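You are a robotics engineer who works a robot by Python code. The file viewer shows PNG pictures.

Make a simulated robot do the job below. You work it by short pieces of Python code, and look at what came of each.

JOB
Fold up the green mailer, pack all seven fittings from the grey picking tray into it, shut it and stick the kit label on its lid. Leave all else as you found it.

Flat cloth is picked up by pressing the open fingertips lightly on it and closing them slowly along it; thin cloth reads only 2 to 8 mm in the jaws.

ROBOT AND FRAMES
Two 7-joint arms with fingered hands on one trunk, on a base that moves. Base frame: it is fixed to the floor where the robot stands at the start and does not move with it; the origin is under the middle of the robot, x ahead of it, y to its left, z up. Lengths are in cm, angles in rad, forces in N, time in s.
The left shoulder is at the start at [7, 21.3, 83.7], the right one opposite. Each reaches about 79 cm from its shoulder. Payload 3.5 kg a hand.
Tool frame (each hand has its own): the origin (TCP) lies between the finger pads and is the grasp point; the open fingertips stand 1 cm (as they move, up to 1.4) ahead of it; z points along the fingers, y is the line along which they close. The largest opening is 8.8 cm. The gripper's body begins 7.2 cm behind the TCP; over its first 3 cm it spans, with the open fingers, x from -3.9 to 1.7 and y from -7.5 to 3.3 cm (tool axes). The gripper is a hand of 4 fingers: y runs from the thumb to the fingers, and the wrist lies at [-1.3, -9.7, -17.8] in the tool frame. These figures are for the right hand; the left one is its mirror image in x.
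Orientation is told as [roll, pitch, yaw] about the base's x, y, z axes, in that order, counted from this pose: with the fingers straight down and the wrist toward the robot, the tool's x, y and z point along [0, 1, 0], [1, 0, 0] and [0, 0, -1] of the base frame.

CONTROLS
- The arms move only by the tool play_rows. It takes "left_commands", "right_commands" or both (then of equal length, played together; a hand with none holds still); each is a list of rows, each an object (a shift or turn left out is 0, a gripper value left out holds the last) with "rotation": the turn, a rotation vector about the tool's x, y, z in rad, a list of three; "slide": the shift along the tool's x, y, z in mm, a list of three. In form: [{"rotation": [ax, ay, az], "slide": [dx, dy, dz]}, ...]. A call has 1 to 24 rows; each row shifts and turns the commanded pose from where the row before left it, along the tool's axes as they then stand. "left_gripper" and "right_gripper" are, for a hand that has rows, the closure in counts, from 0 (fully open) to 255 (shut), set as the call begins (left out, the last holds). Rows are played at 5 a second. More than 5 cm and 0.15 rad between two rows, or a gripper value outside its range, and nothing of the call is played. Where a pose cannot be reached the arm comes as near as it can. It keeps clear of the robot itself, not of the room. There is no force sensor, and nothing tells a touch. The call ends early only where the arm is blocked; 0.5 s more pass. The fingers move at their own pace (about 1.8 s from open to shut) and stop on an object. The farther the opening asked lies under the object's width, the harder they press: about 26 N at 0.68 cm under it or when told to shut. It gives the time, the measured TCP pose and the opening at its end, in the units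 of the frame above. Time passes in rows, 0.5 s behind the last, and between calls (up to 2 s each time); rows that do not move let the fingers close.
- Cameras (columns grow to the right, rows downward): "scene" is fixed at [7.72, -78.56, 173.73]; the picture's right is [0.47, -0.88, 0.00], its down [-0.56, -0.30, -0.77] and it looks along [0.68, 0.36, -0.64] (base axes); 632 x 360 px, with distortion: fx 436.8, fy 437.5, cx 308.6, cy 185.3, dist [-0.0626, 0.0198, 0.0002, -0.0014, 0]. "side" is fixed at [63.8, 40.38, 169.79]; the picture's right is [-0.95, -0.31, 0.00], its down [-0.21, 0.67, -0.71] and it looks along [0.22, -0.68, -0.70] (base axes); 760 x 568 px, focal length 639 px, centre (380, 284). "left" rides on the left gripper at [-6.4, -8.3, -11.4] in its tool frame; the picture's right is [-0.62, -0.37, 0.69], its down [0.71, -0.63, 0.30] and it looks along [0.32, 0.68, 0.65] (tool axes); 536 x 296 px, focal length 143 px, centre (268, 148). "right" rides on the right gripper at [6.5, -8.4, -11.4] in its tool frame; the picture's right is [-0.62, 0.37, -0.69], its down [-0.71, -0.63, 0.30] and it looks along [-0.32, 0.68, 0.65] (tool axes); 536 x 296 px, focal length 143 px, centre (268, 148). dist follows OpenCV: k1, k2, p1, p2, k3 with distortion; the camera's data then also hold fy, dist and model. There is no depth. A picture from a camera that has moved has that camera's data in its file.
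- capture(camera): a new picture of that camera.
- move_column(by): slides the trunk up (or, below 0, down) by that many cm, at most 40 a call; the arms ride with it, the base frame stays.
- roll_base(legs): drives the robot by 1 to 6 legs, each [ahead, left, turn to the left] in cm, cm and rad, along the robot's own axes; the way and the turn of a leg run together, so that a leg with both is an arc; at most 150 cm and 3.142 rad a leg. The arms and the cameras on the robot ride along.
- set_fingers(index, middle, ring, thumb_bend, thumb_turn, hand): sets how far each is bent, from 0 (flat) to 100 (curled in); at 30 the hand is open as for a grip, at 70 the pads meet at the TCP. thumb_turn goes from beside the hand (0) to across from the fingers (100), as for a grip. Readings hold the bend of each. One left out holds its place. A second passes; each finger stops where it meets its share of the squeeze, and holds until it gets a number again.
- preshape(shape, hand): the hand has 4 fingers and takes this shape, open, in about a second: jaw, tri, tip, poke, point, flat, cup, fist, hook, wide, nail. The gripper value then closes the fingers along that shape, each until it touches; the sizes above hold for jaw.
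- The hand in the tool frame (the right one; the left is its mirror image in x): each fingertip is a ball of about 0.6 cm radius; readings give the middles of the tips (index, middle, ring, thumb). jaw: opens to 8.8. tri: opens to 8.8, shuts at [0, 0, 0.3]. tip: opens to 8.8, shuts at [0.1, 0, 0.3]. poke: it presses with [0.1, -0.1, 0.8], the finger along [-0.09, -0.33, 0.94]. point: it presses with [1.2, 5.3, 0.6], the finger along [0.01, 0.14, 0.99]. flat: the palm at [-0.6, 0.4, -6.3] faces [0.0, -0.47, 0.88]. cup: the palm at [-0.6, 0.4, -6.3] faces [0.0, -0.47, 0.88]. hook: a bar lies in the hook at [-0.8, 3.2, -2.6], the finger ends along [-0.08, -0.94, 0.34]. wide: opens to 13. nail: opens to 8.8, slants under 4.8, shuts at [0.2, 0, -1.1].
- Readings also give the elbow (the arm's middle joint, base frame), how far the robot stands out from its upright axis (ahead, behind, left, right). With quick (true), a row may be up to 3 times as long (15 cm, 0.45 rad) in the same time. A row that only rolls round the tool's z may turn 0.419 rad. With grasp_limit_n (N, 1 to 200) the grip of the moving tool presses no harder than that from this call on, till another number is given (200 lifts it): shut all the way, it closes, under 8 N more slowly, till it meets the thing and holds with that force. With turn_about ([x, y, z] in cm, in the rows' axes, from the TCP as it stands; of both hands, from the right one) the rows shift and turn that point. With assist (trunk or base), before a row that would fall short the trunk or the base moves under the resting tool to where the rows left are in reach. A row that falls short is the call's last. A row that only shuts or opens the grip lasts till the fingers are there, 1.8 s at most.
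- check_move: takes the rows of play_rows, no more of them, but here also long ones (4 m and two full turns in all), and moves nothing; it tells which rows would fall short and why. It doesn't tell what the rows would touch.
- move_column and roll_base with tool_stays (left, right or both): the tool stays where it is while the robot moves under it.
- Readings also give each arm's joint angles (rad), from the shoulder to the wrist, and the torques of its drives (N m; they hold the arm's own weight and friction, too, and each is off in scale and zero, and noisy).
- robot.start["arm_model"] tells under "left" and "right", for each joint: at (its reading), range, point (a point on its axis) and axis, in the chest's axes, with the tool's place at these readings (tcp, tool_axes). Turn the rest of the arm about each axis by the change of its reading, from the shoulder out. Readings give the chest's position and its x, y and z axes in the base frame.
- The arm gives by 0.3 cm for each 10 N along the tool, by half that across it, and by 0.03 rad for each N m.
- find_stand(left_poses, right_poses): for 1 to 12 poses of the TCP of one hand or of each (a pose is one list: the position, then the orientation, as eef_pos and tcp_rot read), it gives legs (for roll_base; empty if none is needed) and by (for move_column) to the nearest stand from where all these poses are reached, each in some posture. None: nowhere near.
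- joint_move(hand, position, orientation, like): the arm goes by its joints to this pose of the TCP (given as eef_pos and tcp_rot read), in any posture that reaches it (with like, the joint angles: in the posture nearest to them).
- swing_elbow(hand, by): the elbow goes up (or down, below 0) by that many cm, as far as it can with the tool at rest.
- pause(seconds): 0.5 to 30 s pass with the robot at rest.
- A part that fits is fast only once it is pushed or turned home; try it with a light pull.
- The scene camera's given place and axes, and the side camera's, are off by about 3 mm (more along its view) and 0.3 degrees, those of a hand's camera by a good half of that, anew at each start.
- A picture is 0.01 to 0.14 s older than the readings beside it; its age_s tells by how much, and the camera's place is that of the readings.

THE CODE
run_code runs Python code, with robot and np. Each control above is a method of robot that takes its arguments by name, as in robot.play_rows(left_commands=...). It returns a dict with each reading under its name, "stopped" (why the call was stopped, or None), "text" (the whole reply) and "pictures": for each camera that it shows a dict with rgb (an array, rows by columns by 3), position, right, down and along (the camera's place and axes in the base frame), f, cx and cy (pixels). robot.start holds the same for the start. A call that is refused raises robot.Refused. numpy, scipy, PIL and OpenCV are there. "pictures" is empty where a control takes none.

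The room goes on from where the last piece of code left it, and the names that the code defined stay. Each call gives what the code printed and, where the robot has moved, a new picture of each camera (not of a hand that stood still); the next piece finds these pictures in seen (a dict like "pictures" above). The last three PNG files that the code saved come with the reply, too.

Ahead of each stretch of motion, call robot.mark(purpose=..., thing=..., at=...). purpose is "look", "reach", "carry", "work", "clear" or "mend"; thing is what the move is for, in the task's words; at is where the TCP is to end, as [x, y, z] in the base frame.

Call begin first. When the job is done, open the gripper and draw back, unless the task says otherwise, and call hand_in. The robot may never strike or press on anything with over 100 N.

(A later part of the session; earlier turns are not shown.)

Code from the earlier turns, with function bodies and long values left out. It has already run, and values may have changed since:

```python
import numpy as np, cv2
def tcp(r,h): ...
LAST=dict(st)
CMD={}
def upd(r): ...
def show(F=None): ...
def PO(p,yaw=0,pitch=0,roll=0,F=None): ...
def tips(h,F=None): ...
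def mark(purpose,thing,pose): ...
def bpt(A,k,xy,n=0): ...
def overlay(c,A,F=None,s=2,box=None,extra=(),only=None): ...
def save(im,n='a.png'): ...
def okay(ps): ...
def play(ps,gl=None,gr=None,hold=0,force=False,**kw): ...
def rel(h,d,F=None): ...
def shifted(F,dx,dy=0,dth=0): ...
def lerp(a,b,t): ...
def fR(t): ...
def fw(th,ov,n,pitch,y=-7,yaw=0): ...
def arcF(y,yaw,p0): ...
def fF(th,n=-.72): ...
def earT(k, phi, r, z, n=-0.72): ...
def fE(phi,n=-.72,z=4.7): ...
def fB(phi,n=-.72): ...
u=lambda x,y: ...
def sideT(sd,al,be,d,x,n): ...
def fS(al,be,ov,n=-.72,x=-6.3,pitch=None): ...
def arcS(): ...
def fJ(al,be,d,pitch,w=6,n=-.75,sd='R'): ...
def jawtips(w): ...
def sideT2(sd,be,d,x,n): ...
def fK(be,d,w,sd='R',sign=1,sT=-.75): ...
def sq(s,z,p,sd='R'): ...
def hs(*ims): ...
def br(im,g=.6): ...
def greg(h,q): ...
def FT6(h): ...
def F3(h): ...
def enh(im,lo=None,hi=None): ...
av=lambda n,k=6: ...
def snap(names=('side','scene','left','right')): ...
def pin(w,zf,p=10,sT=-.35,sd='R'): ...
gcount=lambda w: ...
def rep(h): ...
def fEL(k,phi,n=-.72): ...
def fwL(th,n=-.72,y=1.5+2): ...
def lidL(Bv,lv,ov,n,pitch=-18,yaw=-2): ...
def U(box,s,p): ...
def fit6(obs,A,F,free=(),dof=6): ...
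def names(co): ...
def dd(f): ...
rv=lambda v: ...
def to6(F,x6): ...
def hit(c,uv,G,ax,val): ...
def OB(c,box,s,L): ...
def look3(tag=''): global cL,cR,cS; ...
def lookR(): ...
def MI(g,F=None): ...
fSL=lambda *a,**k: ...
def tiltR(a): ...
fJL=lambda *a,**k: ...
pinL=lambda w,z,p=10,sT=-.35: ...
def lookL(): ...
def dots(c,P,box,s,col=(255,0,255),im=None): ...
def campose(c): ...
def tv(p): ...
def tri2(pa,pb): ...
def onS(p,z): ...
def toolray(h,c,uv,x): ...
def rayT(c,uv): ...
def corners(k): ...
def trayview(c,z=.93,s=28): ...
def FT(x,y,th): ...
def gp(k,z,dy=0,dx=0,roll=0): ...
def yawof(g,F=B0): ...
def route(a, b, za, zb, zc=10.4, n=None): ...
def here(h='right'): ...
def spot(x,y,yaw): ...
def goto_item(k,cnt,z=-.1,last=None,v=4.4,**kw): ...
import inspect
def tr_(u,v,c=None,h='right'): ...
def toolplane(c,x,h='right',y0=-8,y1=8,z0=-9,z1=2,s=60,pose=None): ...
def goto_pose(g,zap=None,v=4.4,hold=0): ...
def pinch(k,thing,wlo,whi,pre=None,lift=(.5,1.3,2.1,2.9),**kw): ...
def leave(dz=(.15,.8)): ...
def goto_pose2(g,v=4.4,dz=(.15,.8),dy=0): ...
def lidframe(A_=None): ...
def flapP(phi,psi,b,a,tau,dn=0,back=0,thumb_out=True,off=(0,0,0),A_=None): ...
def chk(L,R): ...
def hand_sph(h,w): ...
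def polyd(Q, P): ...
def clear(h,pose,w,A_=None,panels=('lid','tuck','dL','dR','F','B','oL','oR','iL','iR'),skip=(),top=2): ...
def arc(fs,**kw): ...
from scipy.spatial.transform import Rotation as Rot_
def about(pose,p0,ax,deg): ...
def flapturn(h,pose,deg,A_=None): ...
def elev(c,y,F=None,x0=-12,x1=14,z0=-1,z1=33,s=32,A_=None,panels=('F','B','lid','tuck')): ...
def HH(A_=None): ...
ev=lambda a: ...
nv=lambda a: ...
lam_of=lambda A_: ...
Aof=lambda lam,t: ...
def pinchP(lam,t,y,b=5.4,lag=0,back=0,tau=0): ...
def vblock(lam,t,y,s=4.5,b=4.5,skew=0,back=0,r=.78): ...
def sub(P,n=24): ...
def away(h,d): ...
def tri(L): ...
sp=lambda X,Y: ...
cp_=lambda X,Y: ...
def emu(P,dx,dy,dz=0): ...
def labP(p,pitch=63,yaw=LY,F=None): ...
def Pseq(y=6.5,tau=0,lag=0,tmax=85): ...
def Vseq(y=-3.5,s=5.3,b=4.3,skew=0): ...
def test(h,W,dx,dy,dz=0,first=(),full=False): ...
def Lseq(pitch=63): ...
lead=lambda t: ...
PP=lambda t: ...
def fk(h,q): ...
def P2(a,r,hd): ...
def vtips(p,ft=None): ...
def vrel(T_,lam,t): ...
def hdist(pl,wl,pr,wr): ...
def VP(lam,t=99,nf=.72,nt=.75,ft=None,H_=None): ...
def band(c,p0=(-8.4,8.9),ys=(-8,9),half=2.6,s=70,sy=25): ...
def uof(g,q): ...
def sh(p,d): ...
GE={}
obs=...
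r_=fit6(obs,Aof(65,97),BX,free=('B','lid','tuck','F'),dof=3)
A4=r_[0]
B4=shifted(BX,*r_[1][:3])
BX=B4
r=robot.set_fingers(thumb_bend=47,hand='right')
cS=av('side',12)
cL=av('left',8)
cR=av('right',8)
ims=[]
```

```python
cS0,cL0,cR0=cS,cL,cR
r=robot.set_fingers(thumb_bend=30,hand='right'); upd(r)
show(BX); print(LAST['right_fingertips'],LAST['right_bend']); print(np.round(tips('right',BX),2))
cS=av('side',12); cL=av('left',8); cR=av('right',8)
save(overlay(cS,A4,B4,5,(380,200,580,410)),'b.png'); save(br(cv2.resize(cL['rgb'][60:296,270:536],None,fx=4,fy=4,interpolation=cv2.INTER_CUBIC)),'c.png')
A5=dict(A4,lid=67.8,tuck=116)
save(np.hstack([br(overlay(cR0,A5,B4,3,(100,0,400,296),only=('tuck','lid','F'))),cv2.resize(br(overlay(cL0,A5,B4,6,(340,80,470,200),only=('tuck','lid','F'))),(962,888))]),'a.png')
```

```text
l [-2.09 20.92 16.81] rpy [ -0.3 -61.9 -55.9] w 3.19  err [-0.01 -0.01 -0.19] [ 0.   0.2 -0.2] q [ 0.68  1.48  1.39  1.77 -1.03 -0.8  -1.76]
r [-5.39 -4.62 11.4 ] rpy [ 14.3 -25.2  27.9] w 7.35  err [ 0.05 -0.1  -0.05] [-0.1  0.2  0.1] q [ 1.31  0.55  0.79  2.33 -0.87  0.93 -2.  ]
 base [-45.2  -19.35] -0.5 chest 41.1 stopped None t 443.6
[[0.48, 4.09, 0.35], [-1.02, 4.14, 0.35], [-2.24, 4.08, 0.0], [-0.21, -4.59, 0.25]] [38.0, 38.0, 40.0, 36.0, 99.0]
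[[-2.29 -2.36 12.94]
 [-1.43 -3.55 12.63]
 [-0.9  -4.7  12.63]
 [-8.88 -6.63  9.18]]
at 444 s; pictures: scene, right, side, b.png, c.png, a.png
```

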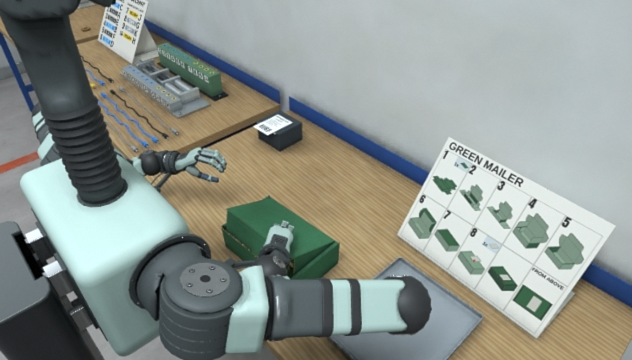

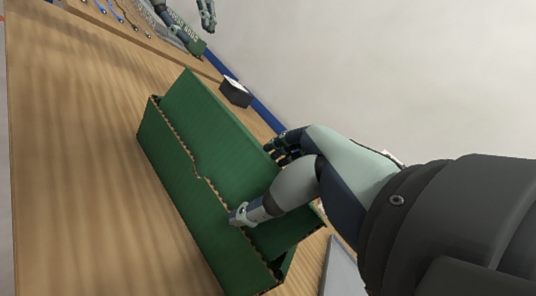

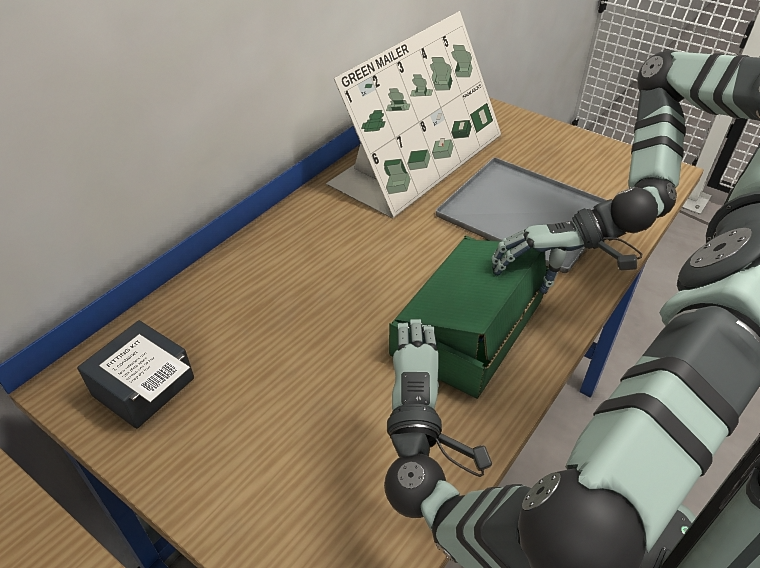

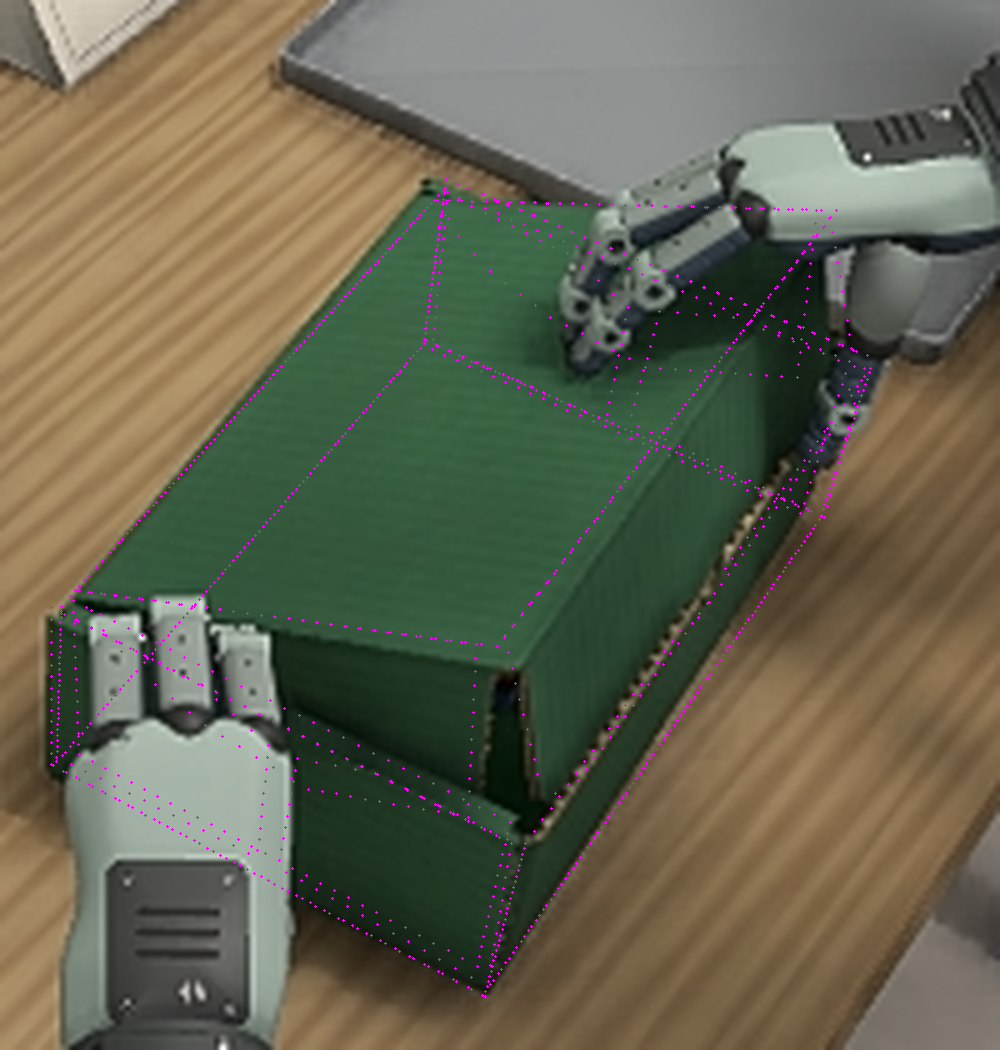

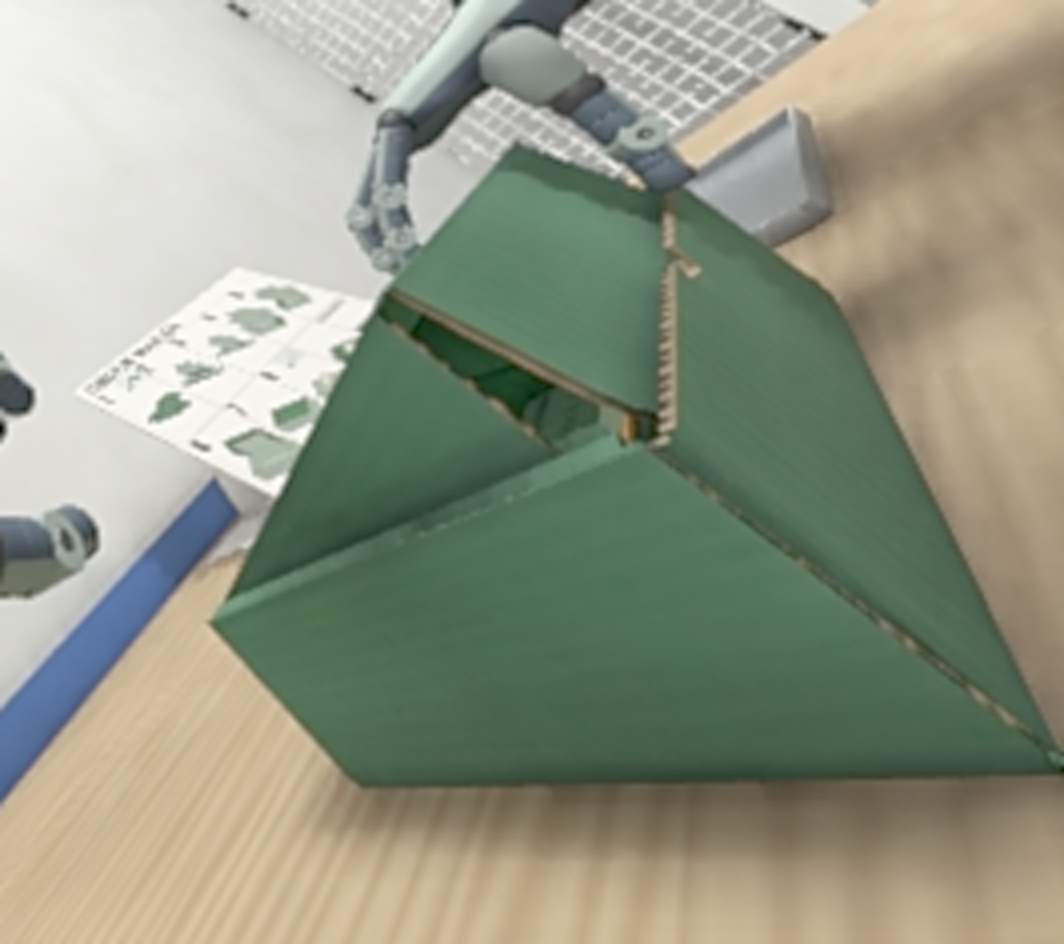

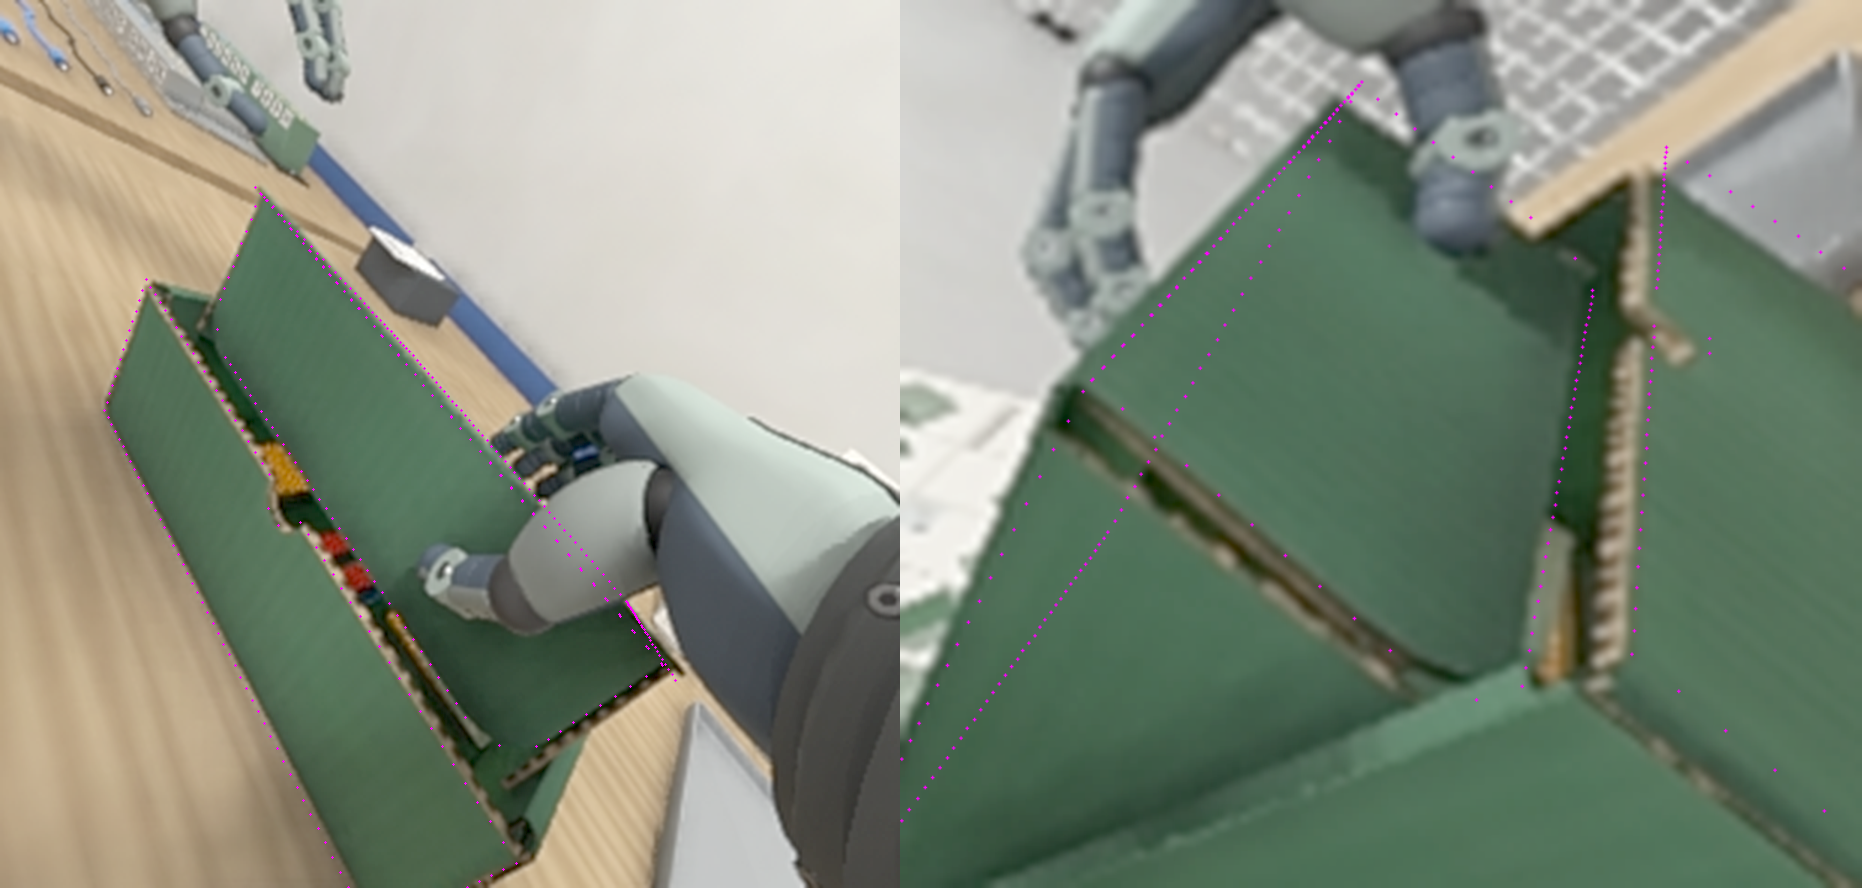

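```python
obs=OB(cS,(380,200),5,[('base',(-8.2,12.78),(483,993)),('base',(8.2,12.78),(49,770)),('lid',(32,11.75),(520,670)),('lid',(16.05,11.75),(78,600)),('lid',(16.05,-11.75),(429,195))])
obs+=OB(cL,(270,60),4,[('base',(8.2,12.78),(362,786)),('base',(-8.2,-12.78),(832,293)),('F',(-16.03,12.58),(662,446)),('lid',(32,11.75),(388,296)),('lid',(32,-11.75),(517,143)),('lid',(16.05,11.75),(230,598))])
r_=fit6(obs,A4,BX,free=('lid',),dof=3); A=dict(r_[0],tuck=98); BX=shifted(BX,*r_[1][:3]); LAM=lam_of(A); print(LAM)
ft=np.array(LAST['right_fingertips']); tm=(ft[0]+ft[1])/2
p0,R0=CMD['right']; q0=BX.l(p0+R0@tm); rel0=q0-HH(); rad=rel0@ev(LAM); print(np.round(q0,2),rad,rel0@nv(LAM))
R1=PO((0,0,0),28,-9,0,BX)[1]
def closeP(f,lam_end=91.5):
    lam=LAM+(lam_end-LAM)*f; g=min(1,f*1.25)**.8
    R_=lerp((p0,R0),(p0,R1),g)[1]; q=HH()+(rad-.5*g)*ev(lam)+(rel0@nv(LAM))*nv(lam); q[1]=q0[1]
    return BX.w(q)-R_@tm,R_
W=[closeP(f) for f in(.06,.17,.3,.44,.58,.72,.84,.93,1)]
for p in W: print(np.round(vtips(p,ft.tolist())[[0,1,2,3]][:,[0,2]],2).tolist())
ok=okay({'right':W}); print(ok)
```

```text
dx,dy,dth,dz,ry,rx [0.51 0.01 1.88] {'lid': np.float64(69.0)}
res [ 0.2 -0.9 -0.4 -0.1 -2.9 -0.  -2.  -1.2 -4.   0.1 -0.7 -0.3  0.4 -1.   1.2 -4.3 -0.1 -0.1  0.7 -0.6 -2.4  1.1]
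69.46385681439125
[-2.52 -2.79 12.84] 11.662452972202258 0.7479600498322075
[[-2.99, 12.73], [-2.14, 12.42], [-1.61, 12.43], [-9.64, 9.1]]
[[-3.12, 12.25], [-2.22, 11.94], [-1.64, 11.96], [-9.64, 8.82]]
[[-3.25, 11.68], [-2.31, 11.37], [-1.68, 11.4], [-9.63, 8.46]]
[[-3.36, 11.07], [-2.38, 10.76], [-1.7, 10.8], [-9.58, 8.06]]
[[-3.44, 10.47], [-2.42, 10.16], [-1.7, 10.19], [-9.5, 7.64]]
[[-3.49, 9.87], [-2.44, 9.55], [-1.68, 9.59], [-9.38, 7.23]]
[[-3.52, 9.35], [-2.45, 9.03], [-1.67, 9.07], [-9.32, 6.81]]
[[-3.56, 8.97], [-2.48, 8.65], [-1.71, 8.68], [-9.35, 6.43]]
[[-3.57, 8.67], [-2.5, 8.35], [-1.72, 8.38], [-9.37, 6.13]]
(True, 'every row is in reach')
at 444 s; pictures: scene, side
```

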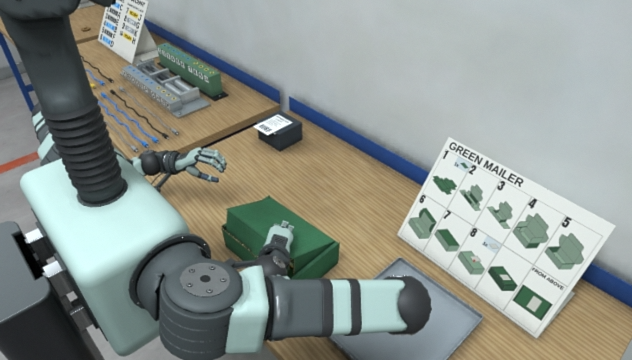

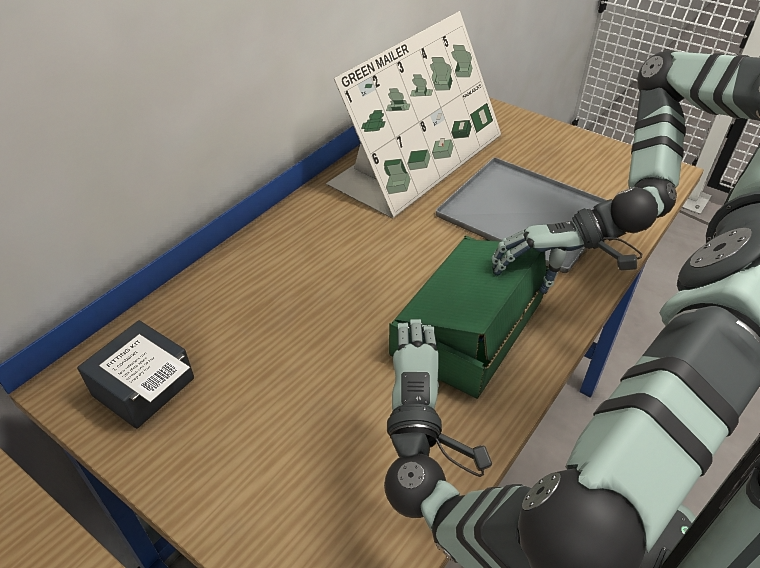

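```python
used={}
for n_,f_ in list(globals().items()):
    if callable(f_) and hasattr(f_,'__code__'):
        def names(c): 
            s=set(c.co_names)
            for k_ in c.co_consts:
                if hasattr(k_,'co_names'): s|=names(k_)
            return s
        for x in names(f_.__code__):
            if x in globals() and not callable(globals()[x]) and not inspect.ismodule(globals()[x]): used.setdefault(x,[]).append(n_)
for x,v in used.items(): print(x,v[:8],type(globals()[x]).__name__)
```

```text
c_ ['proj', 'top', 'topf', 'dense', 'polys', 'fitbox', 'FT6', 'campose'] dict
T ['proj', 'ray', 'R2rpy', 'ontool', 'show', 'dense', 'sample', 'torows'] dict
x ['tri', 'fitbox', 'solveA', 'iksw', 'fit6'] str
w ['tri', 'topf', 'leg_to', 'PO', 'PT', 'overlay', 'fitbox', 'shifted'] float
B0 ['tri', 'show', 'leg_to', 'fitbox', 'FT', 'tv', 'tri2', 'onS'] Fr
R0 ['rpy2R', 'R2rpy', 'Rb', 'closeP'] ndarray
R ['Rb', 'show', 'wrench', 'rel', 'rock', 'FT6', 'to6', 'MI'] list
q0 ['best', 'closeP'] ndarray
rng ['best', 'fam', 'iksw'] Generator
ARM ['best', 'swiv', 'fam', 'sw', 'wrench', 'iksw', 'armpts', 'greg'] dict
LAST ['upd', 'sync', 'show', 'leg_to', 'tips', 'chest', 'wrench', 'tq'] dict
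CMD ['sync', 'show', 'plan', 'check', 'play', 'rel', 'roll', 'here'] dict
th ['show', 'leg_to', 'fitbox', 'shifted', 'spot'] ndarray
ZT ['show', 'shifted', 'hit'] float
l ['show', 'tips', 'fitbox', 'iksw', 'armpts', 'fK', 'to6', 'hit'] tuple
r_ ['cost', 'plan', 'fitbox', 'roll', 'iksw'] tuple
robot ['check', 'play', 'mark', 'cap', 'roll', 'fk'] Robot
BX ['PO', 'PT', 'tips', 'overlay', 'wrench', 'rel', 'rock', 'iksw'] Fr
PIV ['boxT'] list
PAN ['boxT', 'polys', 'edgepts', 'fitbox', 'boxpts', 'clear', 'elev'] dict
o ['fitbox'] ndarray
OFF ['fx'] dict
seen ['V'] dict
IX ['lidpose'] tuple
TH ['fw', 'fE', 'fS'] tuple
y ['fF'] int
p0 ['fF', 'closeP'] ndarray
yaw ['fF'] int
A ['earT', 'lidframe', 'clear', 'elev', 'HH', 'Aof'] dict
IO ['fB'] tuple
GB ['arc'] float
TAU ['arc'] int
GA ['arc'] float
MG ['FT6', 'F3'] ndarray
wt ['FT6'] ndarray
HIST ['snap', 'look3'] list
IOL ['fEL'] tuple
THL ['fwL'] tuple
IXL ['lidL'] tuple
cR ['look3', 'lookL', 'tr_'] dict
cL ['look3', 'lookR', 'lookL'] dict
cS ['look3', 'lookR'] dict
R_hold ['tiltR'] tuple
piv ['tiltR'] ndarray
S0_ ['tri2', 'onS'] dict
cC ['tri2'] dict
IT ['corners', 'trayview', 'gp'] dict
YAW ['gp', 'goto_item'] dict
LL ['pinchP', 'vblock', 'VP', 'vrel'] float
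EY ['pinchP', 'vblock', 'P2'] ndarray
L0 ['Pseq', 'Vseq', 'PP'] int
PY ['PP', 'P2'] float
PT_ ['PP', 'P2'] int
Cc ['P2'] ndarray
pc ['P2'] ndarray
FTV ['VP'] ndarray
VS ['VP'] dict
VY ['VP'] float
R1 ['closeP'] ndarray
rad ['closeP'] float64
rel0 ['closeP'] ndarray
LAM ['closeP'] float64
tm ['closeP'] ndarray
at 444 s; pictures: none, as the robot has not moved
```

```python
Rc0=R0.copy(); R0=np.array([[0,1.,0],[1,0,0],[0,0,-1]])
print(np.round(tcp(LAST,'right')[1]-Rc0,3)); show(BX)
R1=PO((0,0,0),28,-9,0,BX)[1]
def closeP(f,lam_end=91.3):
    lam=LAM+(lam_end-LAM)*f; g=min(1,f*1.15)**.85
    R_=lerp((p0,Rc0),(p0,R1),g)[1]; q=HH()+(rad-.5*g)*ev(lam)+(rel0@nv(LAM))*nv(lam); q[1]=q0[1]
    return BX.w(q)-R_@tm,R_
W=[closeP(f) for f in(.06,.17,.3,.44,.58,.72,.84,.93,1)]
for p in W: print(np.round(vtips(p,ft.tolist())[[0,1,2,3]][:,[0,2]],2).tolist())
ok=okay({'right':W}); print(ok, [round(float(np.linalg.norm(Rot_.from_matrix(a[1].T@b[1]).as_rotvec())),3) for a,b in zip([CMD['right']]+W,W)])
```

```text
[[-0.  0. -0.]
 [-0.  0.  0.]
 [ 0. -0. -0.]]
l [-1.91 20.98 16.81] rpy [ -0.3 -61.9 -57.8] w 3.19  err [-0.01 -0.01 -0.19] [ 0.   0.2 -0.2] q [ 0.68  1.48  1.39  1.77 -1.03 -0.8  -1.76]
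r [-6.05 -4.44 11.4 ] rpy [ 14.3 -25.2  26. ] w 7.35  err [ 0.05 -0.1  -0.05] [-0.1  0.2  0.1] q [ 1.31  0.55  0.79  2.33 -0.87  0.93 -2.  ]
 base [-45.2  -19.35] -0.5 chest 41.1 stopped None t 443.6
[[-2.98, 12.72], [-2.17, 12.44], [-1.68, 12.48], [-9.86, 9.45]]
[[-3.08, 12.23], [-2.29, 11.98], [-1.79, 12.09], [-10.14, 9.69]]
[[-3.18, 11.64], [-2.41, 11.45], [-1.91, 11.6], [-10.38, 9.92]]
[[-3.27, 11.02], [-2.51, 10.87], [-1.99, 11.08], [-10.56, 10.12]]
[[-3.33, 10.39], [-2.58, 10.29], [-2.05, 10.55], [-10.65, 10.29]]
[[-3.37, 9.77], [-2.62, 9.71], [-2.07, 10.02], [-10.66, 10.43]]
[[-3.37, 9.23], [-2.62, 9.22], [-2.06, 9.56], [-10.62, 10.54]]
[[-3.39, 8.85], [-2.64, 8.84], [-2.07, 9.19], [-10.62, 10.3]]
[[-3.41, 8.55], [-2.66, 8.54], [-2.09, 8.9], [-10.64, 10.0]]
(True, 'every row is in reach') [0.067, 0.095, 0.1, 0.101, 0.096, 0.092, 0.077, 0.019, 0.0]
at 444 s; pictures: scene, side
```

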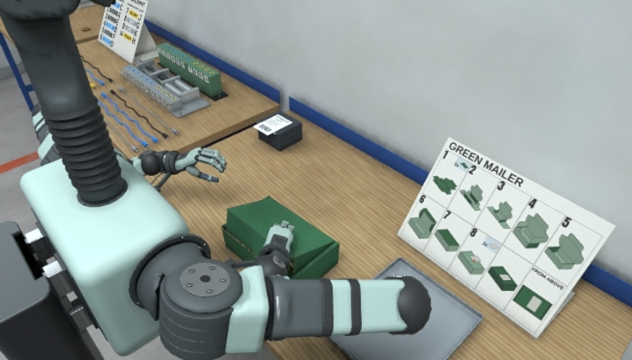

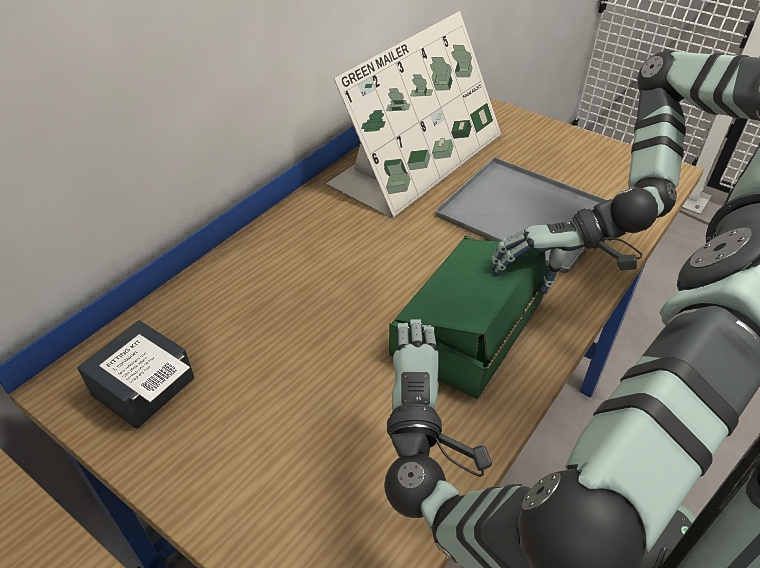

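```python
mark('work','mailer lid',W[-1])
play({'right':W})
show(BX); print(np.round(tips('right',BX),2),LAST['right_joint torques'])
look3(); A2=Aof(90,89)
save(overlay(cS,A2,BX,5,(380,200,580,410),only=('lid','F','oL','oR','sL','sR')),'b.png'); save(br(cv2.resize(cL['rgb'][60:296,270:536],None,fx=4,fy=4,interpolation=cv2.INTER_CUBIC)),'c.png'); save(br(cv2.resize(cR['rgb'][:,50:400],None,fx=3,fy=3,interpolation=cv2.INTER_CUBIC)),'a.png')
```

```text
l [-1.69 21.   16.92] rpy [ -0.4 -61.8 -57.6] w 3.19  err [ 0.21  0.01 -0.08] [ 0.   0.3 -0.1] q [ 0.69  1.49  1.38  1.79 -1.02 -0.79 -1.77]
r [-6.51 -4.56  9.53] rpy [-0.   8.9 28. ] w 7.27  err [ 0.19 -0.12 -0.  ] [ 0.1 -0.1  0. ] q [ 1.86  0.06  1.05  2.13  0.92  0.49 -0.16]
 base [-45.2  -19.35] -0.5 chest 40.7 stopped None t 446.0
[[ -3.22  -2.26   8.55]
 [ -2.52  -3.49   8.67]
 [ -1.9   -4.64   8.9 ]
 [-10.59  -6.94  10.05]] [11.41, 2.32, 4.07, -0.53, -0.02, 0.19, 0.05]
at 446 s; pictures: scene, right, side, b.png, c.png, a.png
```

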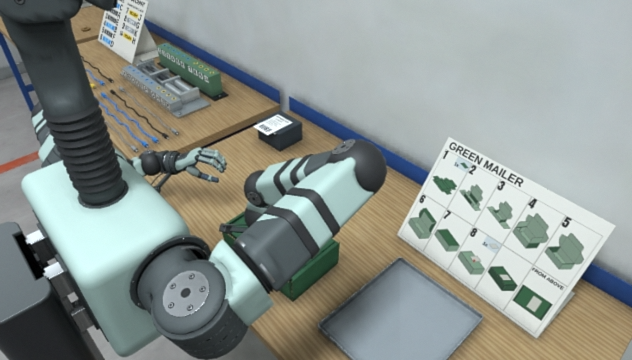

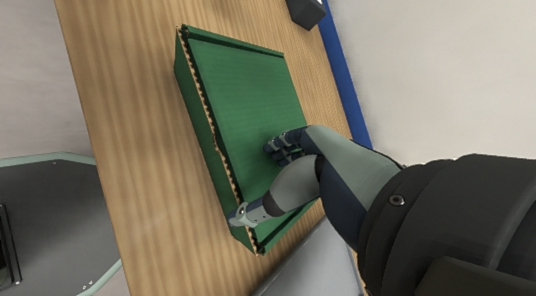

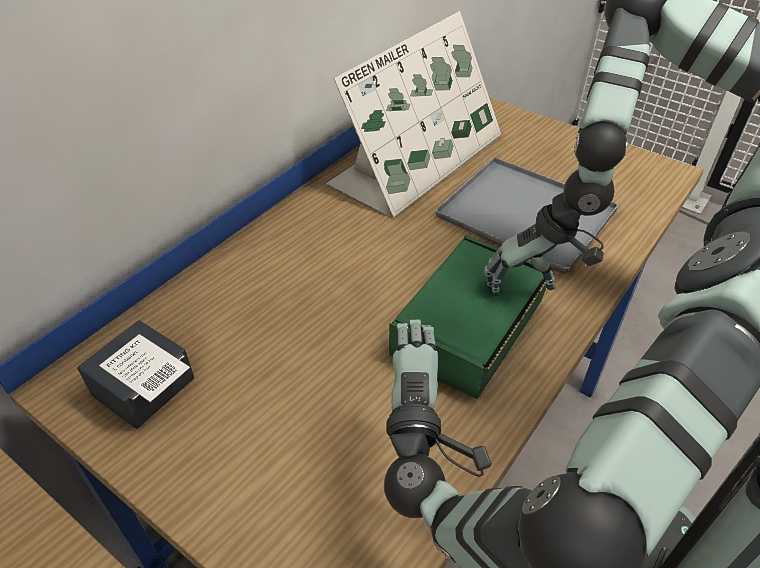

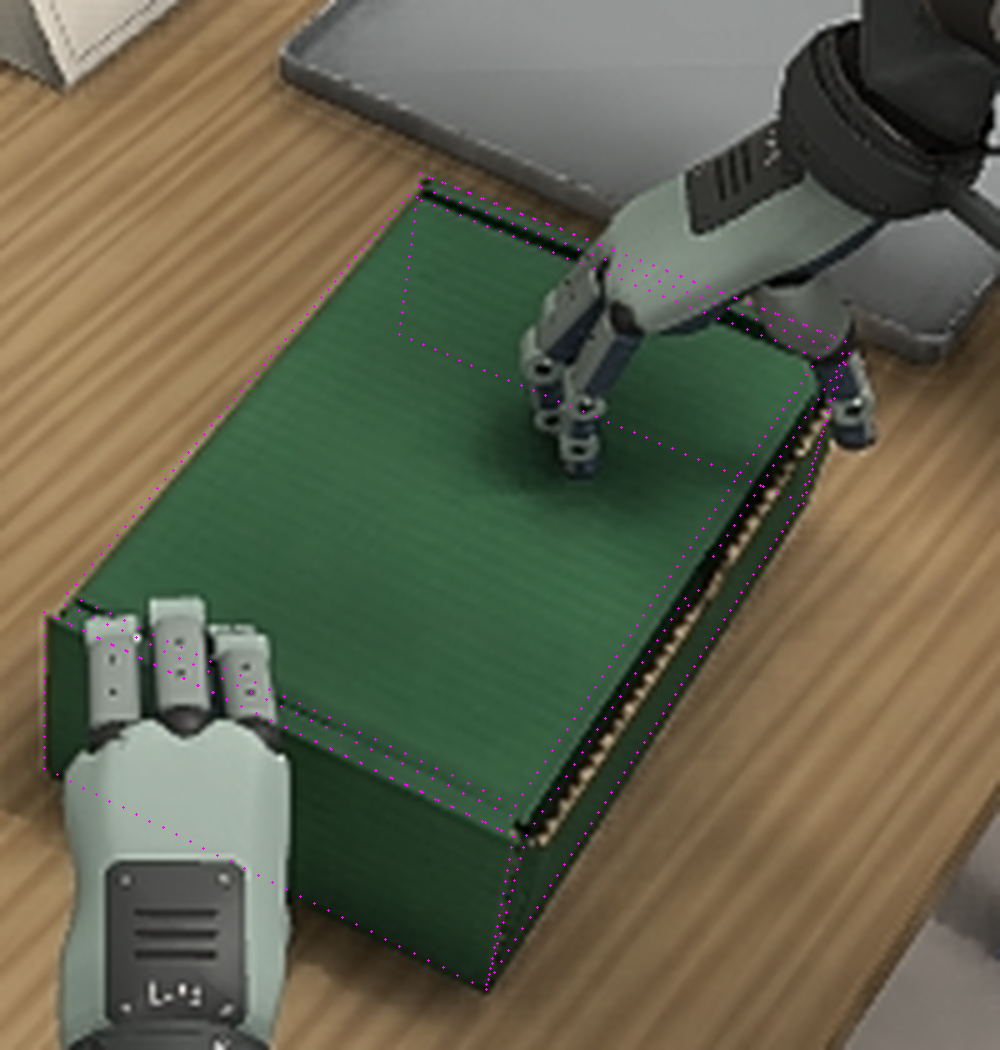

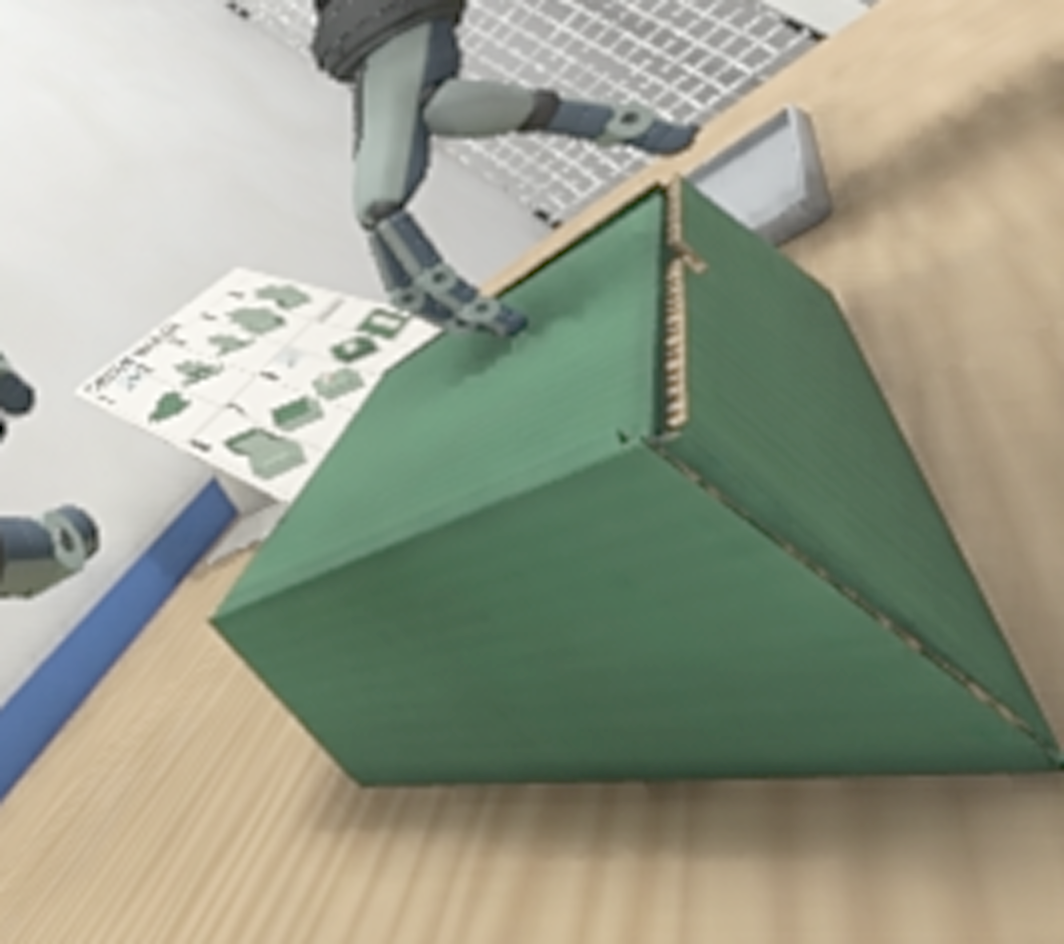

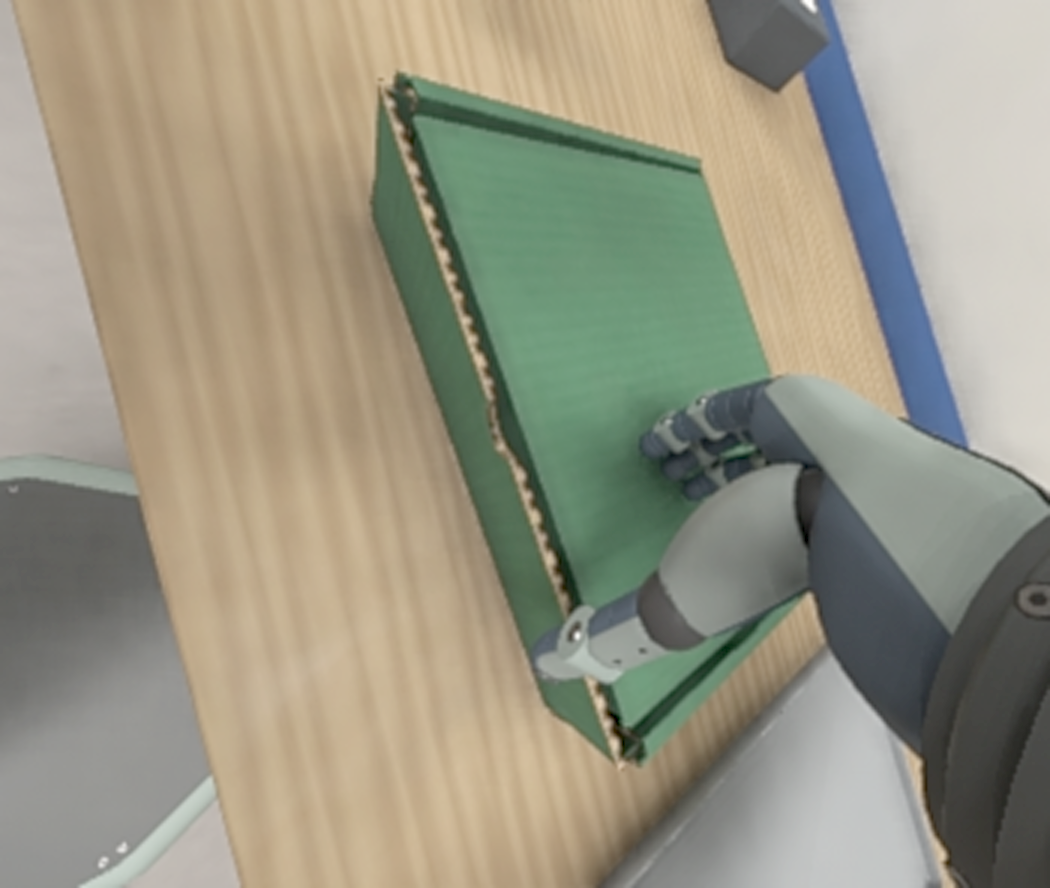

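```python
W=[rel('right',(0.02*z,0,z)) for z in(.3,.9,1.8,2.9,3.8,4.2)]
mark('clear','mailer lid',W[-1])
play({'right':W})
show(BX); print(np.round(tips('right',BX),2),LAST['right_joint torques'])
look3()
save(overlay(cS,A2,BX,5,(380,200,580,410),only=('lid','F','oL','oR','sL','sR')),'b.png'); save(br(cv2.resize(cL['rgb'][60:296,270:536],None,fx=4,fy=4,interpolation=cv2.INTER_CUBIC)),'c.png'); save(br(cv2.resize(cR['rgb'][:,50:400],None,fx=3,fy=3,interpolation=cv2.INTER_CUBIC)),'a.png')
```

```text
l [-1.72 20.96 16.91] rpy [ -0.3 -61.9 -57.8] w 3.19  err [ 0.18 -0.03 -0.09] [-0.   0.2 -0.2] q [ 0.68  1.48  1.38  1.77 -1.03 -0.8  -1.77]
r [-6.45 -4.62 13.59] rpy [ 0.1  9.  28. ] w 7.57  err [ 0.16 -0.19 -0.14] [0.1 0.  0. ] q [ 1.95  0.09  1.13  2.18  0.98  0.4  -0.11]
 base [-45.2  -19.35] -0.5 chest 41.3 stopped None t 447.4
[[ -3.16  -2.33  12.61]
 [ -2.54  -3.56  12.64]
 [ -1.84  -4.71  12.95]
 [-10.69  -7.14  14.3 ]] [12.32, 1.57, 5.0, -1.46, -0.04, 0.27, 0.08]
at 447 s; pictures: scene, right, side, b.png, c.png, a.png
```

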